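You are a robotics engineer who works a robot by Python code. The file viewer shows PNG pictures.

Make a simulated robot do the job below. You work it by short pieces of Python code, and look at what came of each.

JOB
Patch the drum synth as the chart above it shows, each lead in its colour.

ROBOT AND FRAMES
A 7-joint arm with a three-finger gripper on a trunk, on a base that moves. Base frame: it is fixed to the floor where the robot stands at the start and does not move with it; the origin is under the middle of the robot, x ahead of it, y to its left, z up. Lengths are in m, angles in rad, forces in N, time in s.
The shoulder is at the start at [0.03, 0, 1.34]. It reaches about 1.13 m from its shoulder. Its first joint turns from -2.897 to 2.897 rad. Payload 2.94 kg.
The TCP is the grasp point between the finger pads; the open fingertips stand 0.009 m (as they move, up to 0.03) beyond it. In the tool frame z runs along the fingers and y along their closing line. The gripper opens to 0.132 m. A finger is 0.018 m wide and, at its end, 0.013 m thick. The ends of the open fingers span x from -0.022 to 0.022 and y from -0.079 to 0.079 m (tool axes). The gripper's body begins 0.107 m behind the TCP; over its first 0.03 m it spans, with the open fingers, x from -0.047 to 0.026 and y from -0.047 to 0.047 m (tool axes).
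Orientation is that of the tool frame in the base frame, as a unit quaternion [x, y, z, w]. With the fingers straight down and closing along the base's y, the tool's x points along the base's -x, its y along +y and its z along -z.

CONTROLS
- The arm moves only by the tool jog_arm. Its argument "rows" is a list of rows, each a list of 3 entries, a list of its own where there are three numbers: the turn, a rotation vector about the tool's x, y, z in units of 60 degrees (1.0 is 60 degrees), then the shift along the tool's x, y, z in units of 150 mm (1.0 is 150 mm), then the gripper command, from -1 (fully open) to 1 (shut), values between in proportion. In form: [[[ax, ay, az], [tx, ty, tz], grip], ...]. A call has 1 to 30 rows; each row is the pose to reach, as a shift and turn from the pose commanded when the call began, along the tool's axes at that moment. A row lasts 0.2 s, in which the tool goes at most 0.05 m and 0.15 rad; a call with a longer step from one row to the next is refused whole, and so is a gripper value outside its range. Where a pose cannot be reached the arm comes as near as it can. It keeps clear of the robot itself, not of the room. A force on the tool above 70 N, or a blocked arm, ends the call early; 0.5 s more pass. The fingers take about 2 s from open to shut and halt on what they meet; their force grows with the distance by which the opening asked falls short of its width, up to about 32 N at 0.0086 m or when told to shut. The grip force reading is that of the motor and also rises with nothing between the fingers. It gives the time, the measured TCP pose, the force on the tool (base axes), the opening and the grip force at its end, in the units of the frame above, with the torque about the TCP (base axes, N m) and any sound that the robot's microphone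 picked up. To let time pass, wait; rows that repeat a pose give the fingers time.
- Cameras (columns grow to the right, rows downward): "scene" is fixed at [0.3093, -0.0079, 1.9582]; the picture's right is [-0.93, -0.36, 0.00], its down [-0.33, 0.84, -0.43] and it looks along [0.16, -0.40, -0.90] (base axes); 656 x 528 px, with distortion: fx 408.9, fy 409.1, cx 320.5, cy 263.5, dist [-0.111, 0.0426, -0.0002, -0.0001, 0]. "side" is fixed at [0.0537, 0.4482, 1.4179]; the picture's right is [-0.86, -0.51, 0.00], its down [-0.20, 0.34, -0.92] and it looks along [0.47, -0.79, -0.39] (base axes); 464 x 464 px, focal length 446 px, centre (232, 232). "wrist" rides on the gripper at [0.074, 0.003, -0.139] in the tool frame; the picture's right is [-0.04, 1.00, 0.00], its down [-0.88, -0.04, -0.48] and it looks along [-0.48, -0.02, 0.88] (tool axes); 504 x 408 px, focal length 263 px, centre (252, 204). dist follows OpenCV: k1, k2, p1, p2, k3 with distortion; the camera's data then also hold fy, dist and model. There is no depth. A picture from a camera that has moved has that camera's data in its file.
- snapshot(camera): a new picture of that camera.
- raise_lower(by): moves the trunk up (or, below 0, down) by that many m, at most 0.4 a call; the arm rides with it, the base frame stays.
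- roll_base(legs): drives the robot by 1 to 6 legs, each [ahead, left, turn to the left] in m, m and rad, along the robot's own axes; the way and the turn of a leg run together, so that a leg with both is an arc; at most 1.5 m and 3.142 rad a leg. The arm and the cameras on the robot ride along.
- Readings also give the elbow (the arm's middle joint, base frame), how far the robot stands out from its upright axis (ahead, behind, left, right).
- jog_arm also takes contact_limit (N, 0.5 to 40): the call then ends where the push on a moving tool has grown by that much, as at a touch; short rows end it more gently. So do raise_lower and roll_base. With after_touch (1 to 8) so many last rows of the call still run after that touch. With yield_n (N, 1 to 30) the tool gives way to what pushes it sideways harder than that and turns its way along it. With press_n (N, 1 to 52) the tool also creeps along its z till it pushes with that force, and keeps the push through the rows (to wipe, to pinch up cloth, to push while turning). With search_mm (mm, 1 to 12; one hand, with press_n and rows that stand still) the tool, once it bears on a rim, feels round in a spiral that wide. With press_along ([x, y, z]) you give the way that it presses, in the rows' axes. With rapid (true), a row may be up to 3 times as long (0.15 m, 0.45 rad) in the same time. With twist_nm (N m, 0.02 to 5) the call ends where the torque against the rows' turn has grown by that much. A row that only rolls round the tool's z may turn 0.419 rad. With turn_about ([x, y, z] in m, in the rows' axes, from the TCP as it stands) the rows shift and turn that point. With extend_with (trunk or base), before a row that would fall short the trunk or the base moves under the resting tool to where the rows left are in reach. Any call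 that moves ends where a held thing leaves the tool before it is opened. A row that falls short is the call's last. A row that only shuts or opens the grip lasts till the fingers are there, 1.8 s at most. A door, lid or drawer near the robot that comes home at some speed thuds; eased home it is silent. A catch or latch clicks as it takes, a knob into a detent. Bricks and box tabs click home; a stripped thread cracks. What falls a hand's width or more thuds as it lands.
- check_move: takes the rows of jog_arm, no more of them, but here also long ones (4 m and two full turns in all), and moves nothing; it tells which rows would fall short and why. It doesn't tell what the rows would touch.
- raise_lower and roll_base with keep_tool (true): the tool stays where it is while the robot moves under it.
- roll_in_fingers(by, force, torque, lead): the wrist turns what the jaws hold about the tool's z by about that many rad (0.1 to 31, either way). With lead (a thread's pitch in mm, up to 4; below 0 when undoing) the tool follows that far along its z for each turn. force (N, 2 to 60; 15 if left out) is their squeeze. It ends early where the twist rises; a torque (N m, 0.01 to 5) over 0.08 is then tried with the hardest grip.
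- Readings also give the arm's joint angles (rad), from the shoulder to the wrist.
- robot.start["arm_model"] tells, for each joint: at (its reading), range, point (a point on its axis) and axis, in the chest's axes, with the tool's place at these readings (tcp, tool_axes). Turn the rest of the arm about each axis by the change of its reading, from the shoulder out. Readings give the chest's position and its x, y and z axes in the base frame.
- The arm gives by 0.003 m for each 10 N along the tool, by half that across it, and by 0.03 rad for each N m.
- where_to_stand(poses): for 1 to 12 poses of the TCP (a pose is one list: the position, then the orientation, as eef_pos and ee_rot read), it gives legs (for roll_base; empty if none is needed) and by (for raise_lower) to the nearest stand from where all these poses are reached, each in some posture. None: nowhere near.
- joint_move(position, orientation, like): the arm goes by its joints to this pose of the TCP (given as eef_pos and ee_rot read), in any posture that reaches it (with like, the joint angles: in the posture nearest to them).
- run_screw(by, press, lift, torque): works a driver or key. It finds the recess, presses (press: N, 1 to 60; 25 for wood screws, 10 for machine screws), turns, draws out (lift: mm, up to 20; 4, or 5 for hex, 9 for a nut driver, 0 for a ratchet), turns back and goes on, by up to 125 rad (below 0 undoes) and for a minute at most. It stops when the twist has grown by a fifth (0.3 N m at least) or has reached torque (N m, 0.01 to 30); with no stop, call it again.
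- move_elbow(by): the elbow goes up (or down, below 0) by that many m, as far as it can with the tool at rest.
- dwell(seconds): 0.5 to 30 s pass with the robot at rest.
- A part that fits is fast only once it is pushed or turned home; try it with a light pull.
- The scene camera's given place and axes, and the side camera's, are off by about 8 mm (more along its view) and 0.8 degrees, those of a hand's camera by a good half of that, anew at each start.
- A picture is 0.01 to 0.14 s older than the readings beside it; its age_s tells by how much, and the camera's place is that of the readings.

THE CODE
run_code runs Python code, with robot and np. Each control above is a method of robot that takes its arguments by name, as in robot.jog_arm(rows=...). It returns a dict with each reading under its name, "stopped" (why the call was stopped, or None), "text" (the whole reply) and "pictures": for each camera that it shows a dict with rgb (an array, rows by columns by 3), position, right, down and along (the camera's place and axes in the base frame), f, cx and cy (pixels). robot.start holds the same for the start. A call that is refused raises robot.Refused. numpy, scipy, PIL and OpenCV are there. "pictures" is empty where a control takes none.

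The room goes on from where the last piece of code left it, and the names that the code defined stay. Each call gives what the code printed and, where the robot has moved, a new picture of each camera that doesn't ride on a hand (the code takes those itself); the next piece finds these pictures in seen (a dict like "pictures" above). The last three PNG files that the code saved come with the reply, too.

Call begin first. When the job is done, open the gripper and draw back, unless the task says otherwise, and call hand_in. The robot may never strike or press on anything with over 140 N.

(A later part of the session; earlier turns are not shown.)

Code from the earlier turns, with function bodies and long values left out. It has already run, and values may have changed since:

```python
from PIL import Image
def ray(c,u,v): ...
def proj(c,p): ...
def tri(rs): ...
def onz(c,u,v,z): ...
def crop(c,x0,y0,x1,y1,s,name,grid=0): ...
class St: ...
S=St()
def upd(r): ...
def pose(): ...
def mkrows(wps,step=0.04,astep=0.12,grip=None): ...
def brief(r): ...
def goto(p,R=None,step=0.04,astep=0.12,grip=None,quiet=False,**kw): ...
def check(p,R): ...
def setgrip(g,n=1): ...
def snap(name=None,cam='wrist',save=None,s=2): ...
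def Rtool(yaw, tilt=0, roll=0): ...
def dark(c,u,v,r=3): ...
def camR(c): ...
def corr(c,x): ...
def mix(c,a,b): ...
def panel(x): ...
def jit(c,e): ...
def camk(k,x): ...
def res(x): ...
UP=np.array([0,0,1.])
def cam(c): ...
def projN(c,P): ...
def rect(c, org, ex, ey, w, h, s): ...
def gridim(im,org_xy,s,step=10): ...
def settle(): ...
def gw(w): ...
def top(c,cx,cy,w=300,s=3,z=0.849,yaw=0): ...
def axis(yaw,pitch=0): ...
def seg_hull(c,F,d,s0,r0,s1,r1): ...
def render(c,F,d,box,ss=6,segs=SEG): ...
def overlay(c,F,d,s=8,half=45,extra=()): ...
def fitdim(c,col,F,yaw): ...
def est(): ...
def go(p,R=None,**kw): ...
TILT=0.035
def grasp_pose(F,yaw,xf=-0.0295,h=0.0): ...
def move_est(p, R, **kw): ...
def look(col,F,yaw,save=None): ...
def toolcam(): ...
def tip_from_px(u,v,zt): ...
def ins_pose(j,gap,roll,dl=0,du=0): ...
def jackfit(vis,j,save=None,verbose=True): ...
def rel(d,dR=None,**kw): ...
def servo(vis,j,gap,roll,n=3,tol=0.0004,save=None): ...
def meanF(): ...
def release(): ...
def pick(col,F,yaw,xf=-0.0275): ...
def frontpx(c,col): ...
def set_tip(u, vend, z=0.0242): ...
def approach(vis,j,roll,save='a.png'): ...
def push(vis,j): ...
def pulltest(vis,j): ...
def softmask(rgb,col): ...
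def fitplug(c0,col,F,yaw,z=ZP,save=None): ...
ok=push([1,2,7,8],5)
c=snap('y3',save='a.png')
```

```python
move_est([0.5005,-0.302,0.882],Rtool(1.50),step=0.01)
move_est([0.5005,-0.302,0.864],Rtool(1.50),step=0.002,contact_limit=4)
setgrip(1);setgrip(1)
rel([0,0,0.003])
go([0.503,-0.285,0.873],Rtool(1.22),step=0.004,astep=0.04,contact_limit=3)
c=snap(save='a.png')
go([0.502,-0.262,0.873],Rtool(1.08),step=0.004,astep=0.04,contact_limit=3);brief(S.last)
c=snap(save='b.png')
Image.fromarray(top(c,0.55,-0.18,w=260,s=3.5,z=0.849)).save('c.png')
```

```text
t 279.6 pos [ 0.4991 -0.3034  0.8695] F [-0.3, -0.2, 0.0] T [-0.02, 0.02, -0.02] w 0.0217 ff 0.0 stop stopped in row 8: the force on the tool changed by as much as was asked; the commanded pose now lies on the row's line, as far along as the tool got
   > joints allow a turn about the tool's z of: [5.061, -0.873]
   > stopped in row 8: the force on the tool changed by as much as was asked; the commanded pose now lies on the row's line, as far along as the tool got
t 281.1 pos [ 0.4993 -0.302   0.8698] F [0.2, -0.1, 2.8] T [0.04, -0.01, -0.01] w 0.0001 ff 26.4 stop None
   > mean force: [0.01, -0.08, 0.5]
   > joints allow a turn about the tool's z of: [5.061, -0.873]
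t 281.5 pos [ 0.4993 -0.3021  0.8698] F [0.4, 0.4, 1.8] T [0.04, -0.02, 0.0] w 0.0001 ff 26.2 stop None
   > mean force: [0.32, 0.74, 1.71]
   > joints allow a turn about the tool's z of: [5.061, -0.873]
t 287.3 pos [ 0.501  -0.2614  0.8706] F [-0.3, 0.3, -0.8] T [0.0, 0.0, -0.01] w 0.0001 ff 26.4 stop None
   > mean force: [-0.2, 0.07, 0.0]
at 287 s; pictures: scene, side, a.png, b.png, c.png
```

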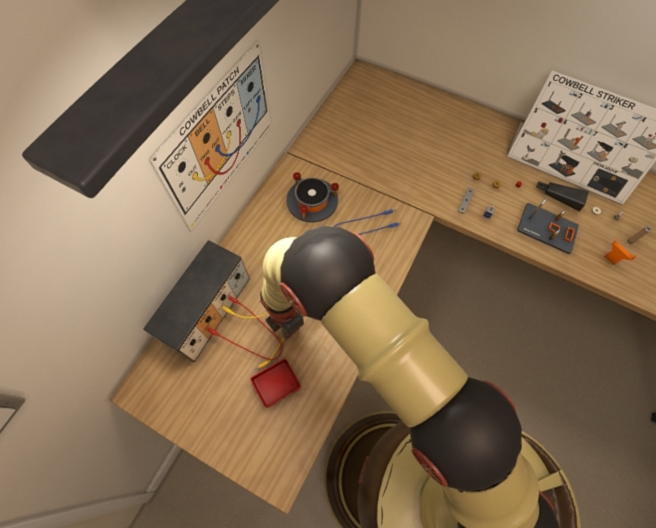

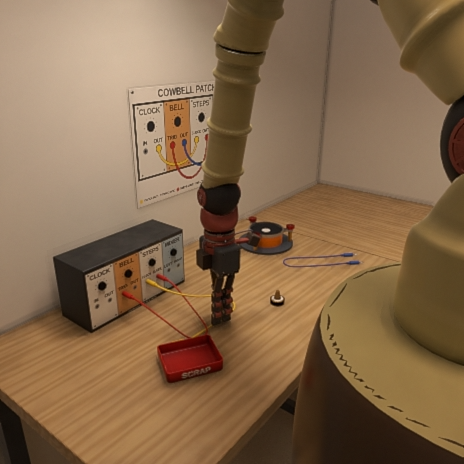

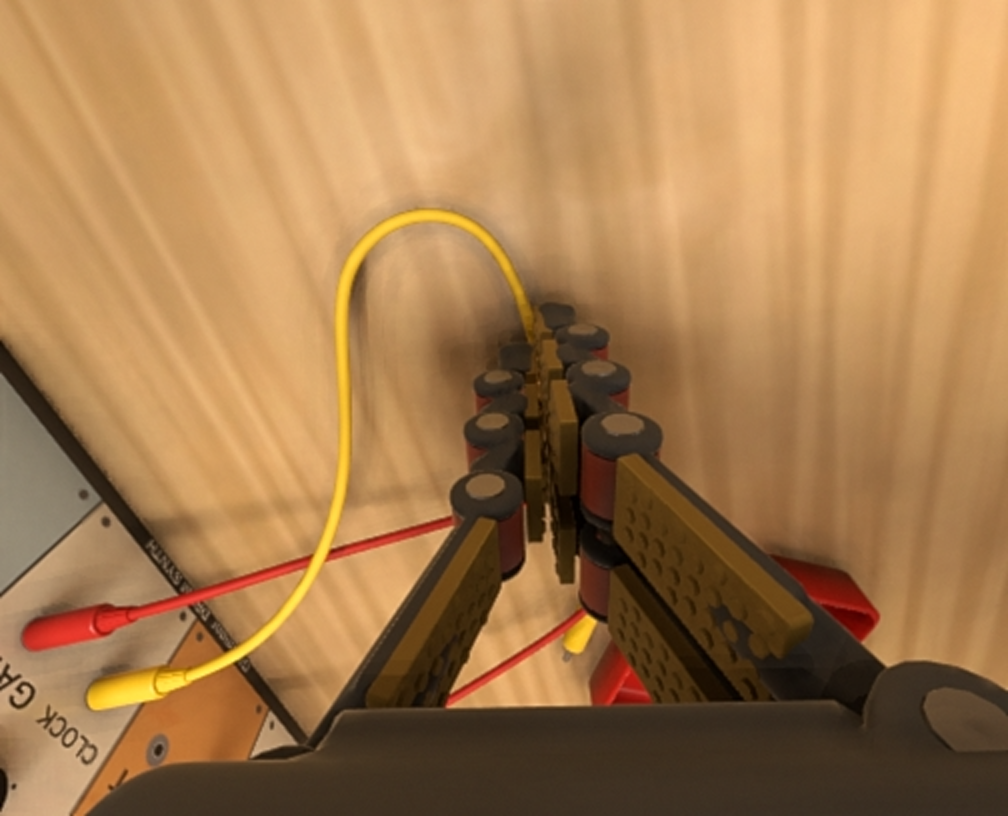

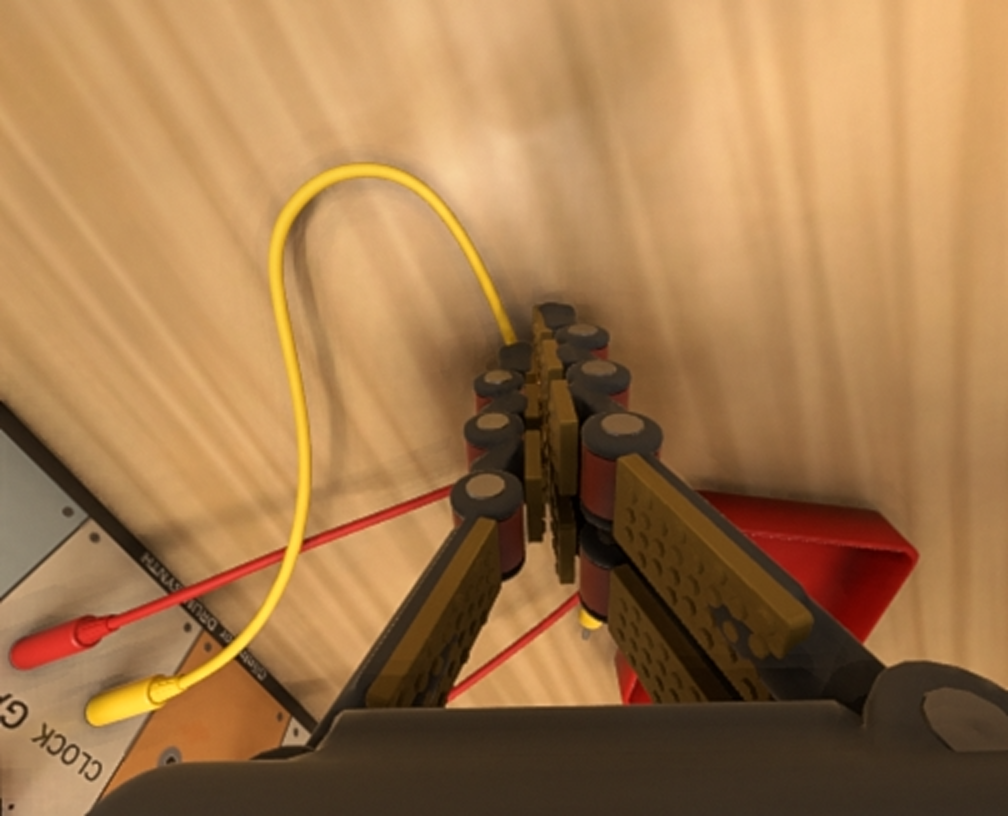

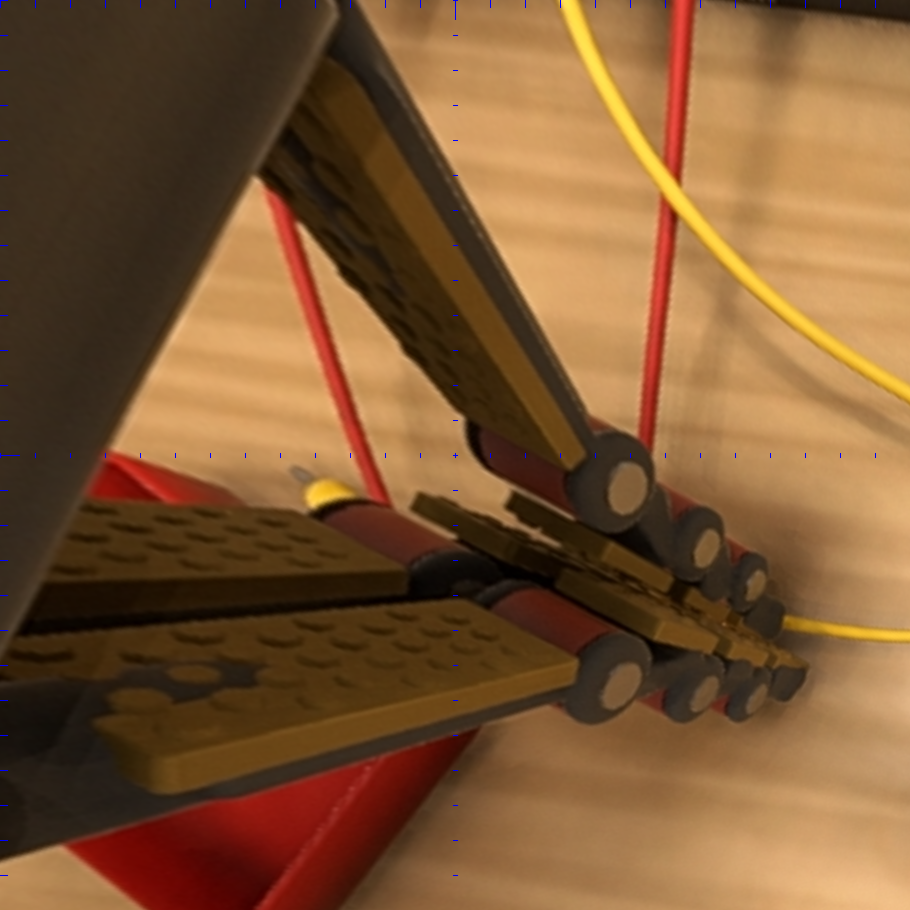

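```python
rel([0,0,0.025])
go([0.5005,-0.302,0.895],Rtool(1.50),grip=gw(0.02))
c=snap(save='a.png')
Image.fromarray(top(c,0.504,-0.29,w=160,s=4,z=0.845)).save('b.png');print(est()[0])
```

```text
[ 0.5028 -0.3035  0.8956]
at 290 s; pictures: scene, side, a.png, b.png
```

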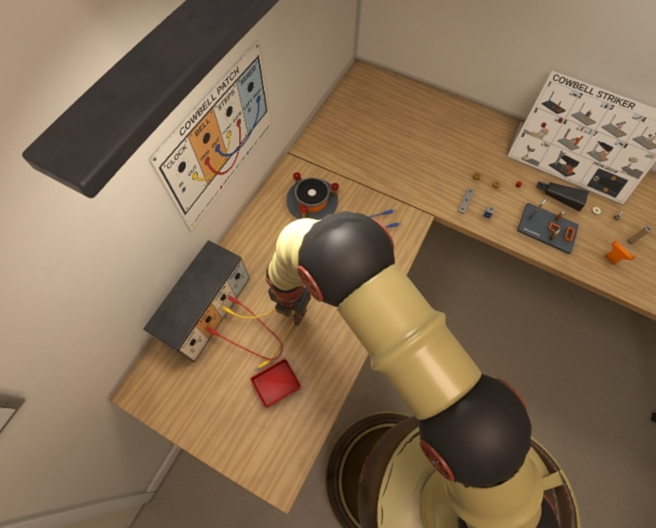

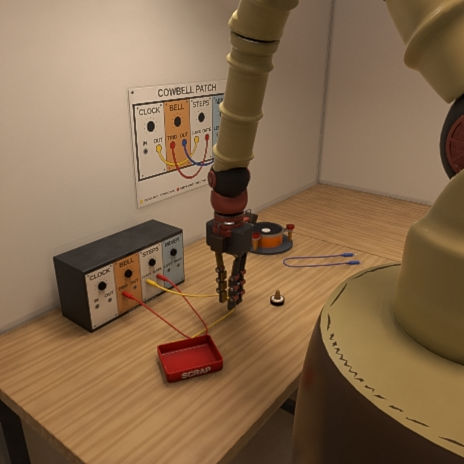

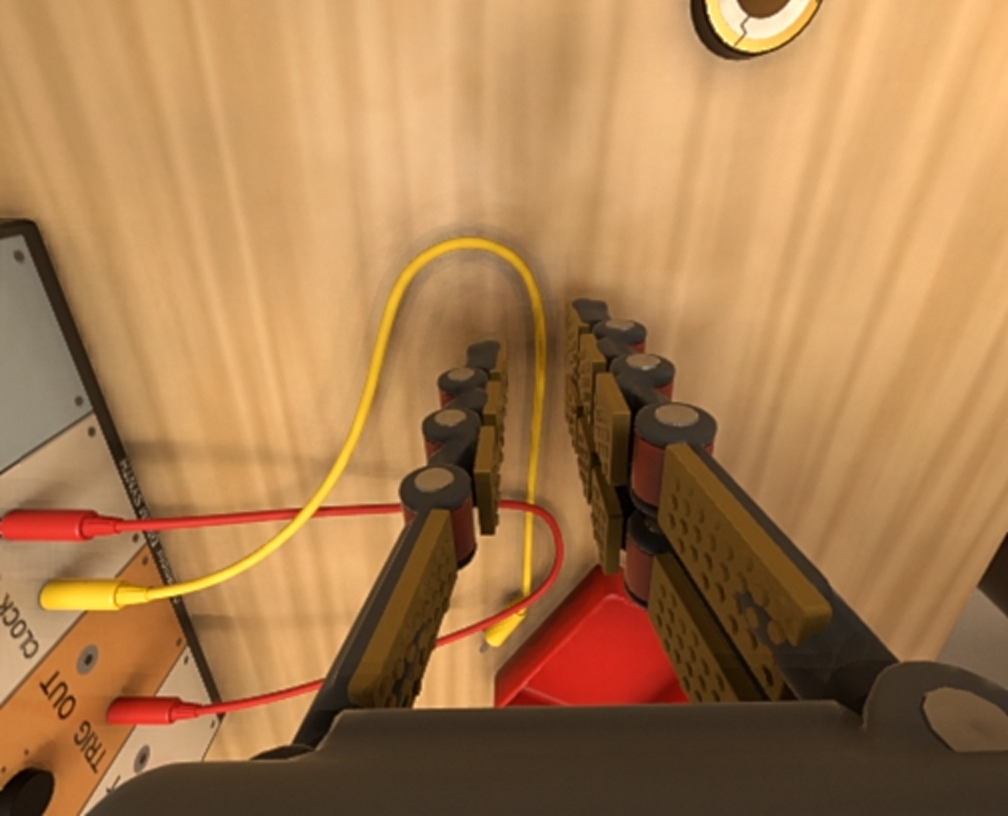

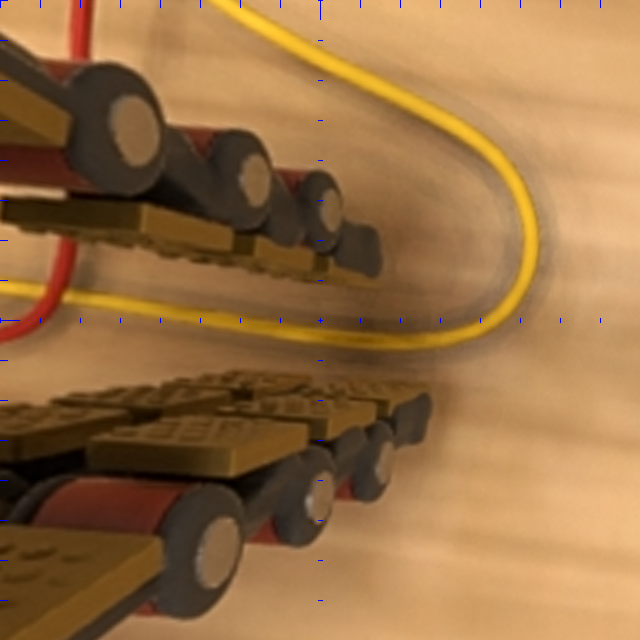

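```python
def pinch_cable(x,y,yaw):
    move_est([x,y,0.88],Rtool(yaw),step=0.01)
    setgrip(gw(0.012));settle()
    move_est([x,y,0.864],Rtool(yaw),step=0.002,contact_limit=4)
    for i in range(4):
        f=meanF();print('Fz',f[2],pose()[0])
        if f[2]>1.5: break
        rel([0,0,-0.0007])
    setgrip(1);setgrip(1)
    return S.last['gripper_width']
w=pinch_cable(0.499,-0.302,1.50)
snap(save='a.png')
```

```text
t 292.4 pos [ 0.5003 -0.3018  0.88  ] F [0.5, 0.6, 0.5] T [0.0, 0.04, -0.01] w 0.0117 ff 0.1 stop None
   > mean force: [0.4, 0.05, 0.08]
   > joints allow a turn about the tool's z of: [5.061, -0.873]
t 295.0 pos [ 0.4978 -0.3025  0.8672] F [0.3, 0.1, 0.0] T [-0.03, 0.05, -0.01] w 0.0117 ff 0.1 stop stopped in row 8: the force on the tool changed by as much as was asked; the commanded pose now lies on the row's line, as far along as the tool got
   > joints allow a turn about the tool's z of: [5.061, -0.873]
   > stopped in row 8: the force on the tool changed by as much as was asked; the commanded pose now lies on the row's line, as far along as the tool got
Fz 0.1 [ 0.4978 -0.3024  0.8672]
Fz 2.01 [ 0.4974 -0.3012  0.8691]
t 299.4 pos [ 0.4976 -0.3012  0.8687] F [0.1, -0.3, 0.0] T [-0.01, 0.02, -0.02] w 0.003 ff 32.3 stop None
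   > mean force: [-0.19, -0.15, 1.14]
   > joints allow a turn about the tool's z of: [5.061, -0.873]
t 299.8 pos [ 0.4976 -0.3012  0.8687] F [0.1, -0.1, 0.4] T [0.01, 0.0, -0.01] w 0.003 ff 32.0 stop None
   > mean force: [-0.45, 0.73, 0.03]
   > joints allow a turn about the tool's z of: [5.061, -0.873]
at 300 s; pictures: scene, side, a.png
```

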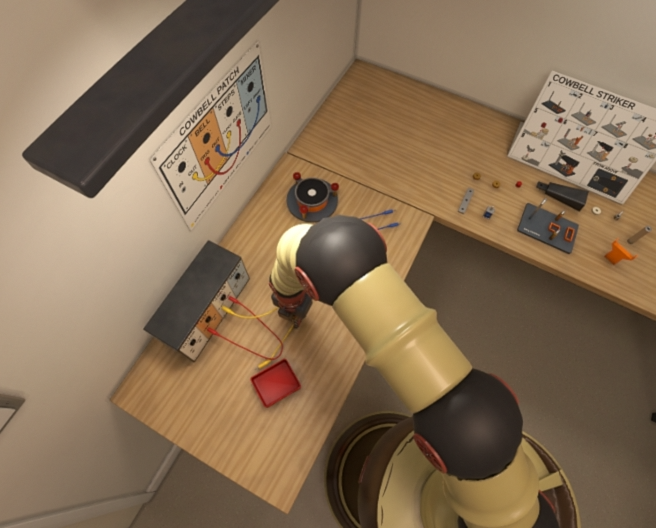

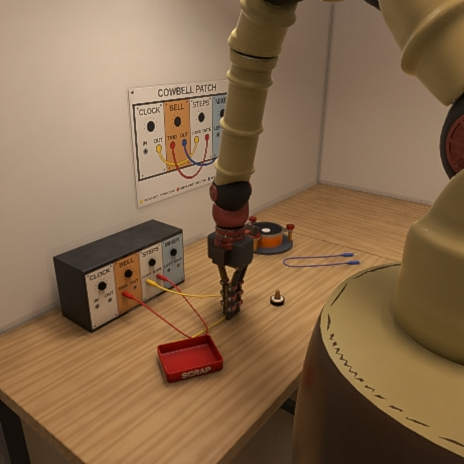

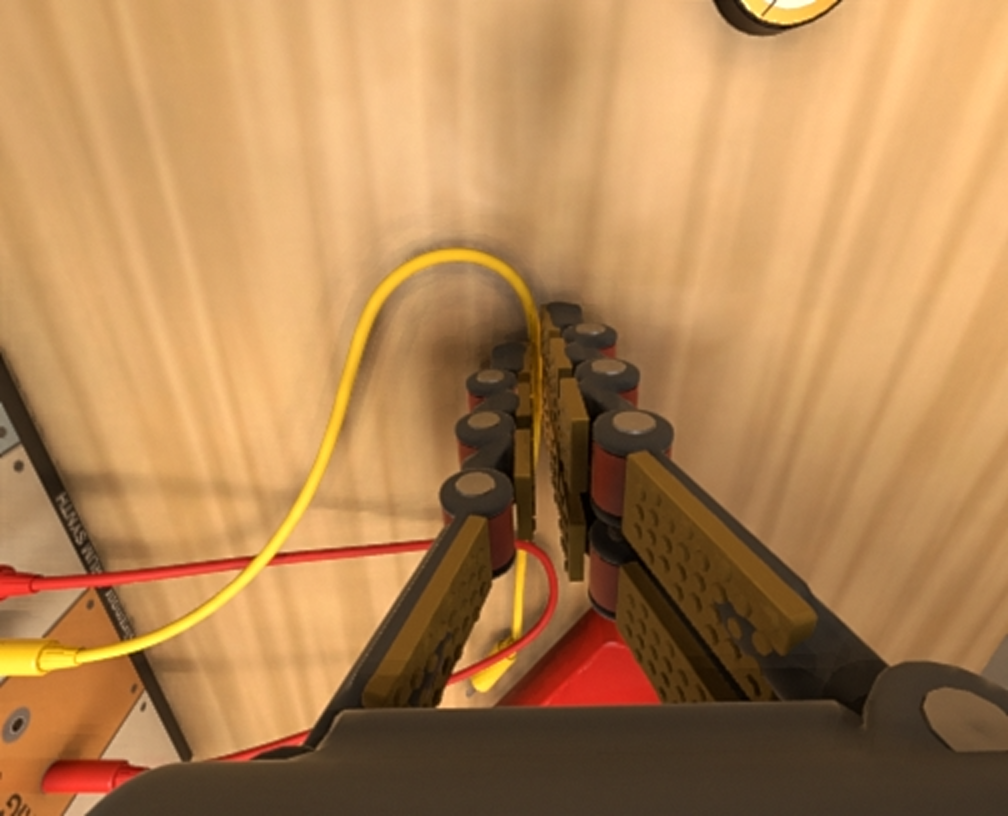

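```python
rel([0,0,0.003])
go([0.501,-0.29,0.8725],Rtool(1.22),step=0.004,astep=0.04,contact_limit=3)
c=snap(save='a.png')
go([0.501,-0.262,0.8725],Rtool(1.08),step=0.004,astep=0.04,contact_limit=3);brief(S.last)
c=snap(save='b.png')
Image.fromarray(top(c,0.55,-0.18,w=260,s=3.5,z=0.849)).save('c.png')
```

```text
t 305.7 pos [ 0.5027 -0.2607  0.873 ] F [0.8, 0.6, -0.2] T [0.03, -0.01, 0.0] w 0.003 ff 32.1 stop None
   > mean force: [-0.15, -0.34, -0.22]
at 306 s; pictures: scene, side, a.png, b.png, c.png
```

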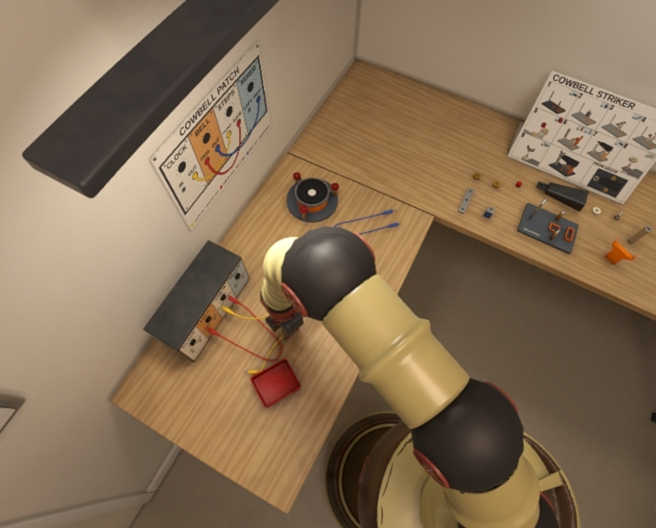

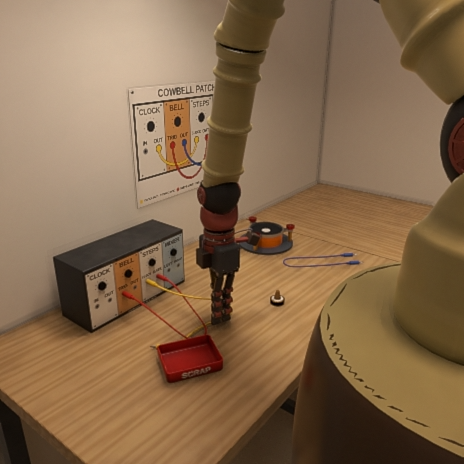

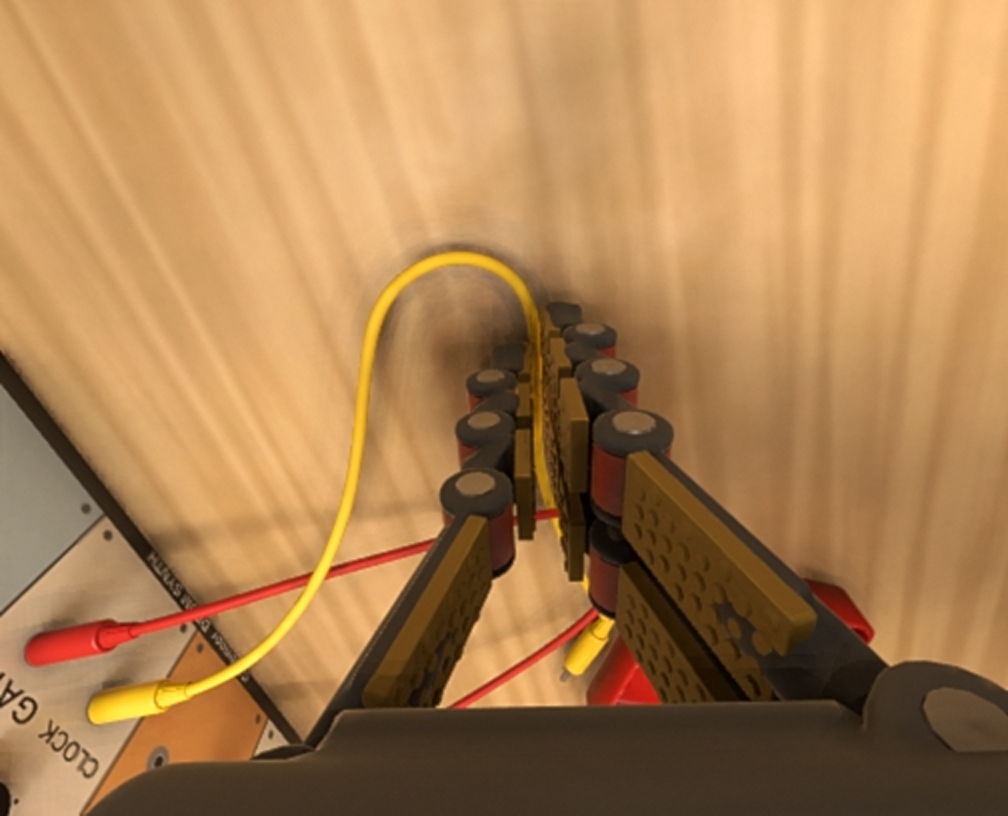

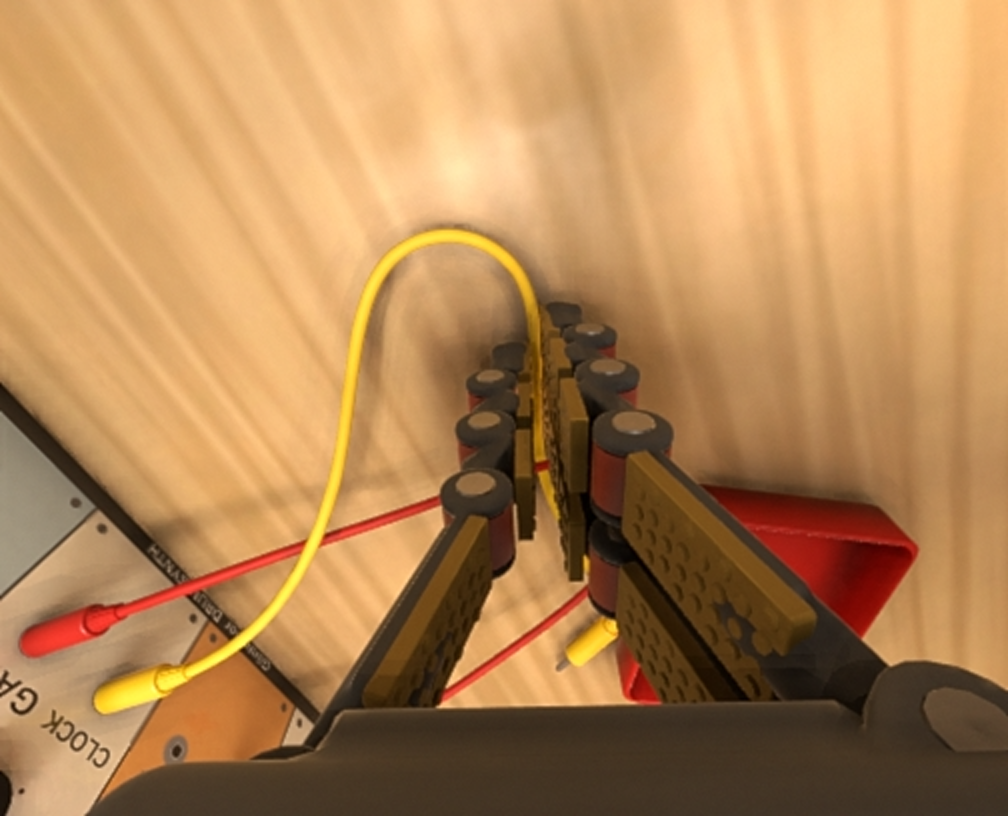

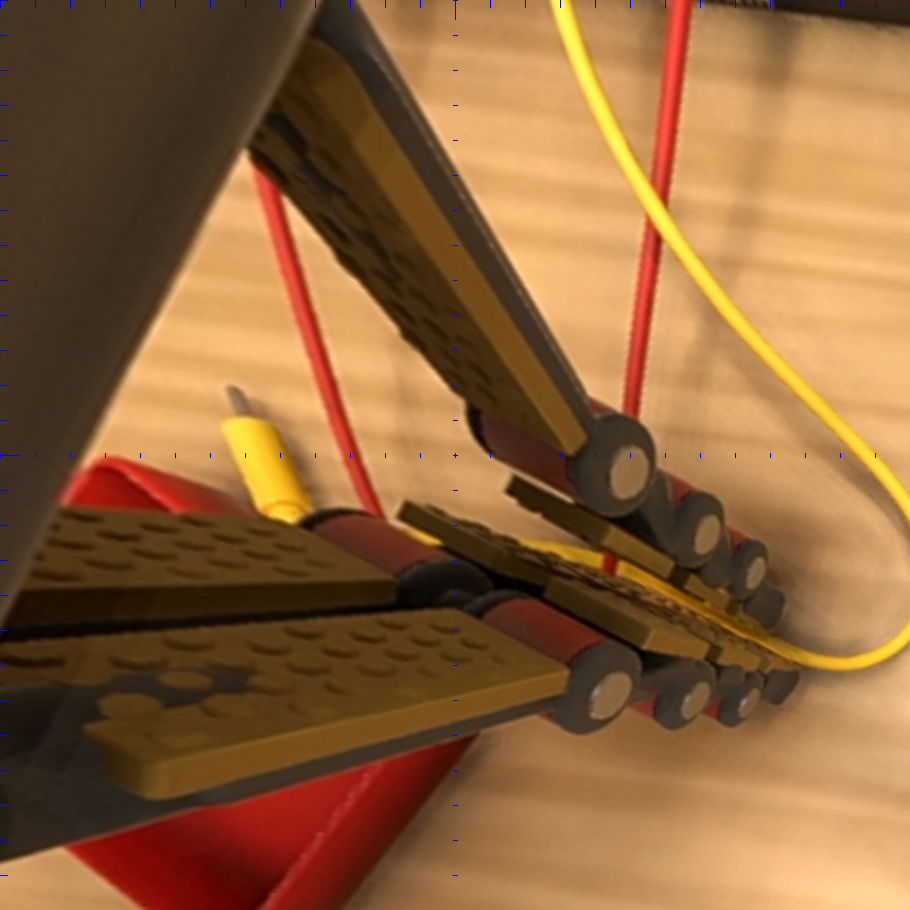

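```python
go([0.50,-0.31,0.8725],Rtool(1.45),step=0.006,astep=0.05,contact_limit=3)
go([0.515,-0.355,0.875],Rtool(1.85),step=0.006,astep=0.05,contact_limit=3);brief(S.last)
sd=snap(cam='side');crop(sd,110,240,290,390,5,'a.png')
go([0.535,-0.355,0.93],Rtool(1.9),step=0.006,astep=0.05,contact_limit=3);brief(S.last)
sd=snap(cam='side');crop(sd,110,220,290,390,5,'b.png')
snap(save='c.png')
```

```text
t 311.5 pos [ 0.5153 -0.3513  0.8758] F [0.4, -0.6, -0.2] T [0.02, -0.03, 0.0] w 0.003 ff 32.0 stop None
   > mean force: [0.15, 0.41, -0.16]
t 314.8 pos [ 0.5346 -0.3562  0.9287] F [0.2, -0.1, -0.8] T [-0.01, 0.03, -0.02] w 0.003 ff 31.8 stop None
   > mean force: [-0.38, -0.14, -0.02]
at 315 s; pictures: scene, side, a.png, b.png, c.png
```

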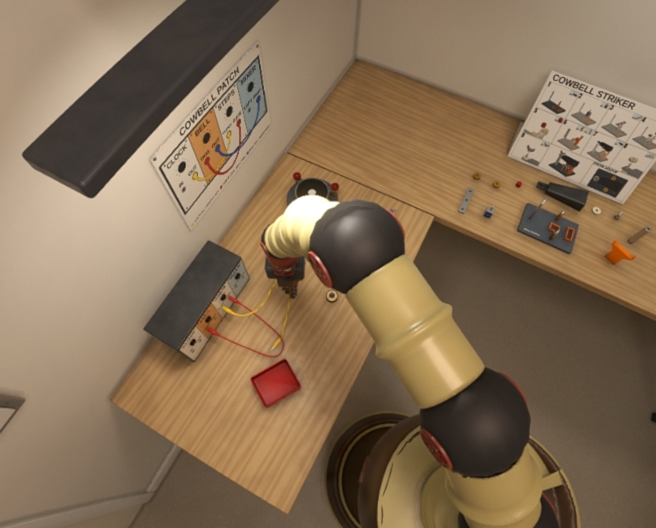

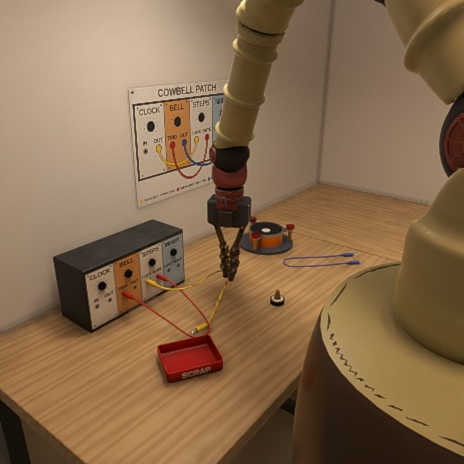

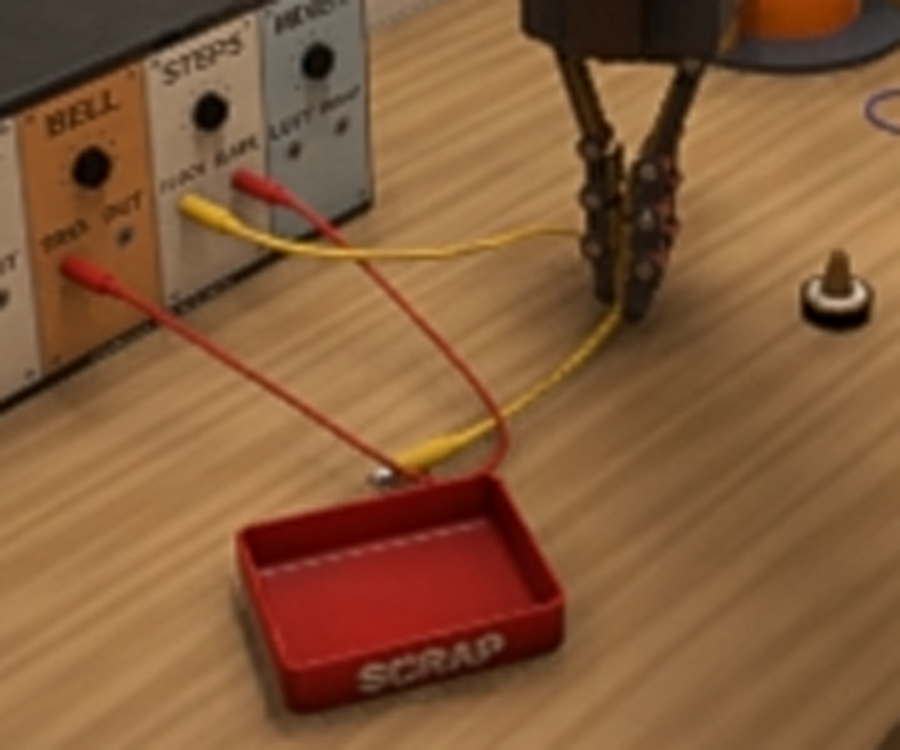

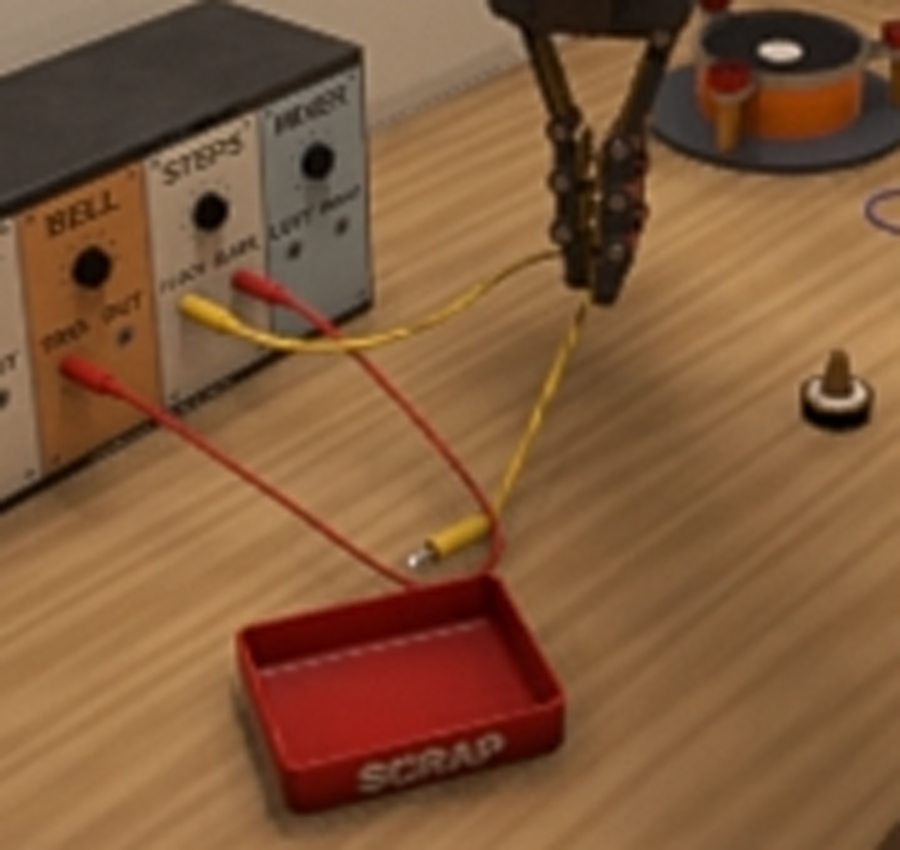

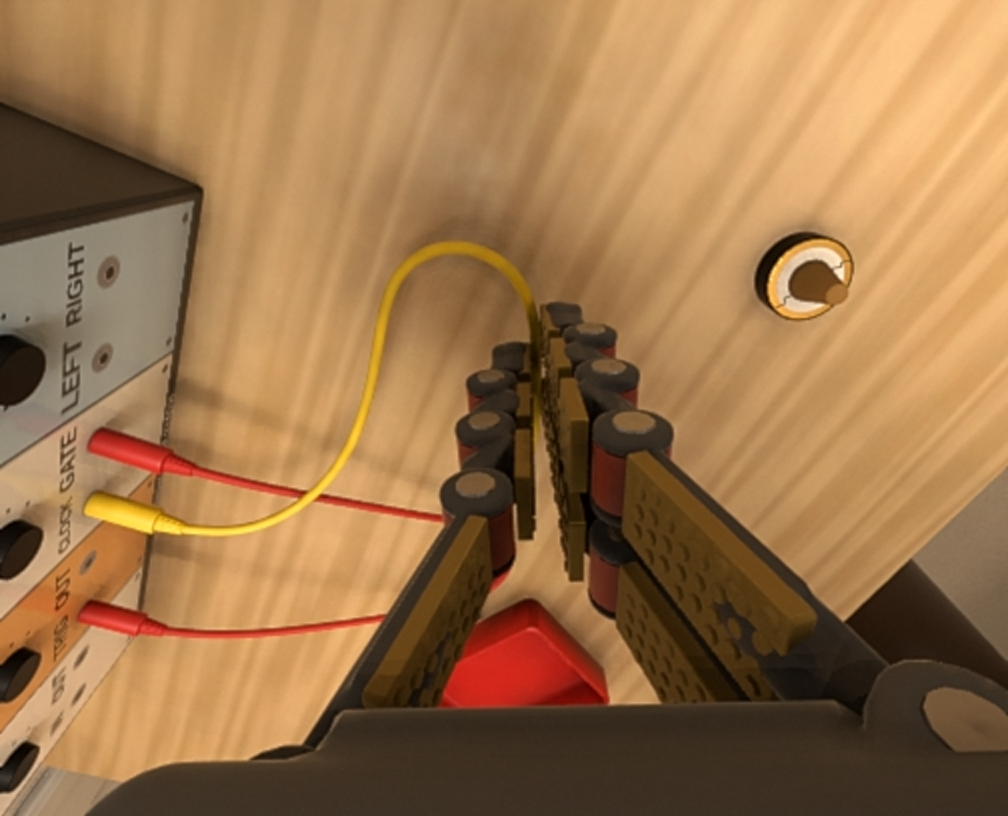

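```python
go([0.555,-0.355,0.985],Rtool(1.9),step=0.005,astep=0.05,contact_limit=2.5);brief(S.last)
sd=snap(cam='side');crop(sd,110,190,290,390,5,'a.png')
go([0.575,-0.33,1.03],Rtool(1.8),step=0.005,astep=0.05,contact_limit=2.5);brief(S.last)
sd=snap(cam='side');crop(sd,110,190,290,390,5,'b.png')
snap(save='c.png')
```

```text
t 318.2 pos [ 0.555  -0.3558  0.9869] F [-0.6, 0.0, -0.5] T [-0.03, 0.0, 0.0] w 0.003 ff 31.7 stop None
   > mean force: [0.08, 0.38, 0.46]
t 321.7 pos [ 0.573  -0.3301  1.0293] F [-0.9, 0.3, 0.0] T [-0.03, 0.02, 0.01] w 0.003 ff 31.8 stop None
   > mean force: [-0.03, -0.03, -0.32]
at 322 s; pictures: scene, side, a.png, b.png, c.png
```

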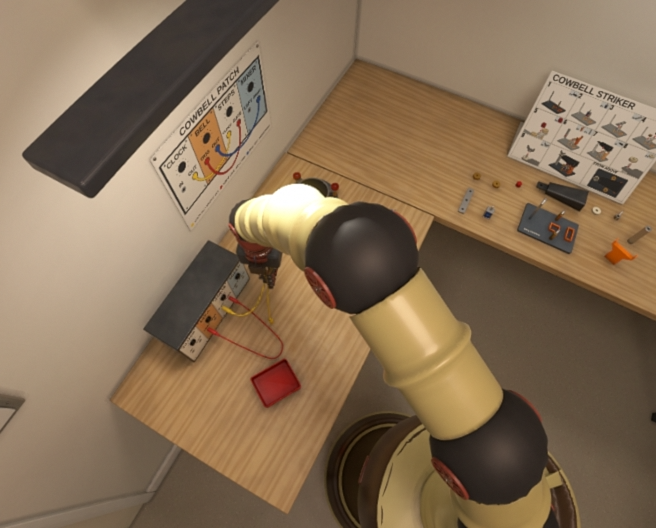

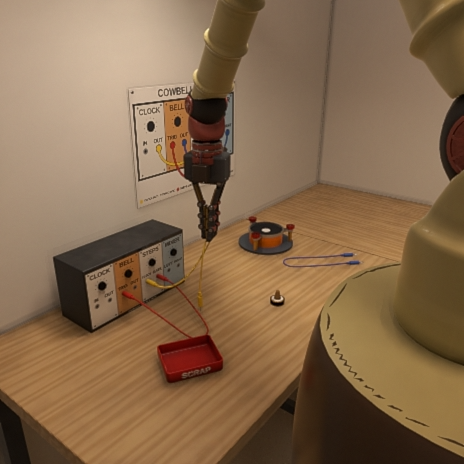

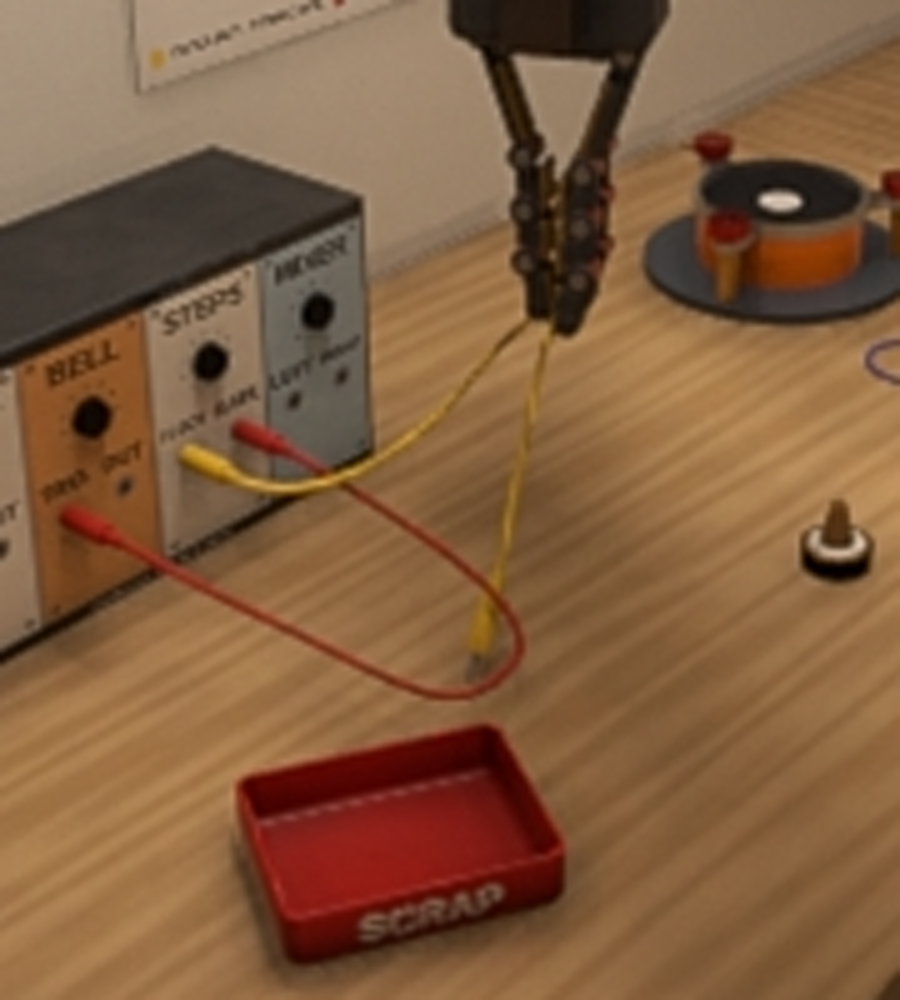

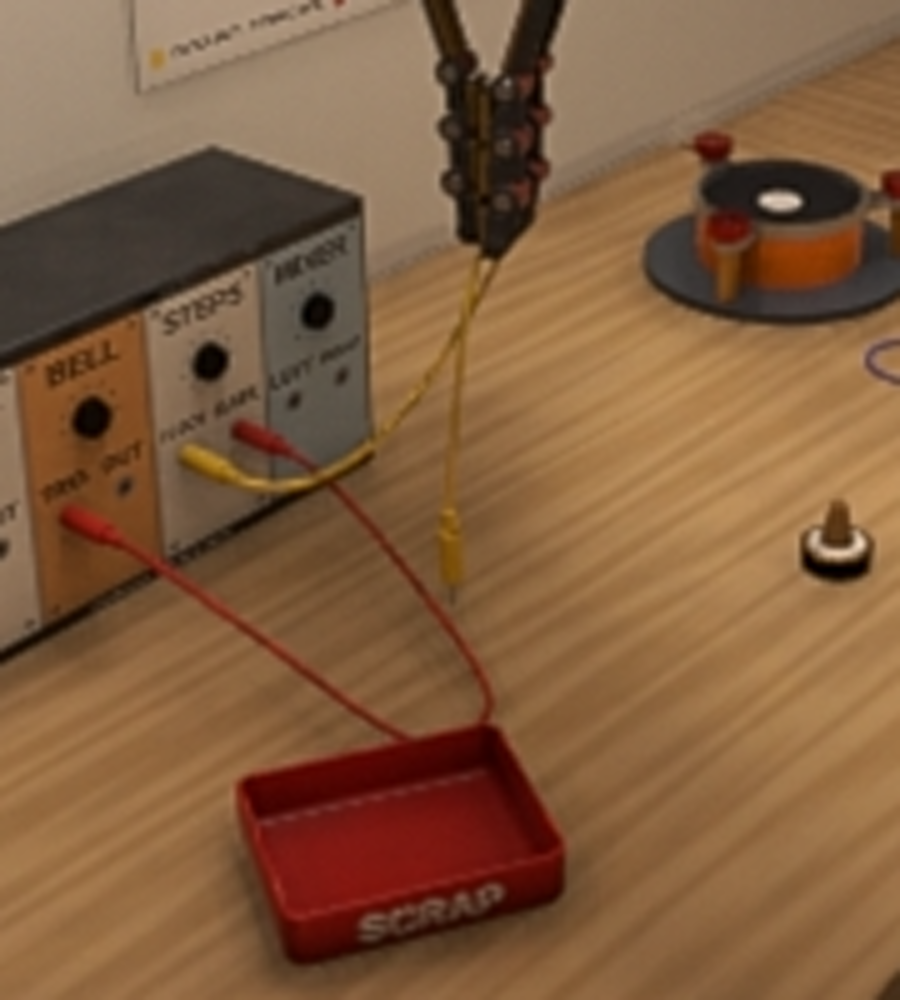

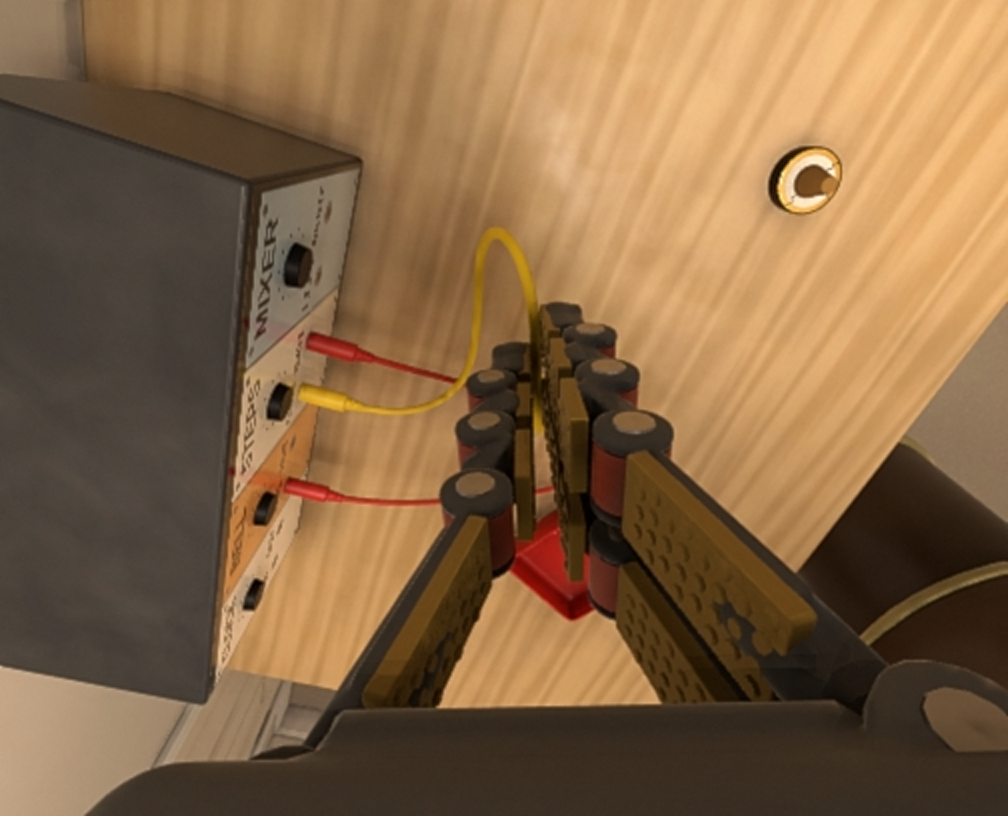

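```python
go([0.58,-0.31,1.05],Rtool(1.7),step=0.005,astep=0.05,contact_limit=2.5)
go([0.58,-0.22,1.058],Rtool(1.25),step=0.005,astep=0.05,contact_limit=2.5)
sd=snap(cam='side');crop(sd,80,190,260,390,5,'a.png')
go([0.59,-0.135,1.048],Rtool(0.95),step=0.005,astep=0.05,contact_limit=2.5);brief(S.last)
upd(robot.dwell(seconds=2))
sd=snap(cam='side');crop(sd,80,190,260,390,5,'b.png')
snap(save='c.png')
```

```text
t 334.6 pos [ 0.5893 -0.1368  1.0465] F [-0.4, -0.4, 0.1] T [-0.03, -0.02, 0.03] w 0.0025 ff 31.9 stop None
   > mean force: [0.17, -0.33, 0.45]
at 337 s; pictures: scene, side, a.png, b.png, c.png
```

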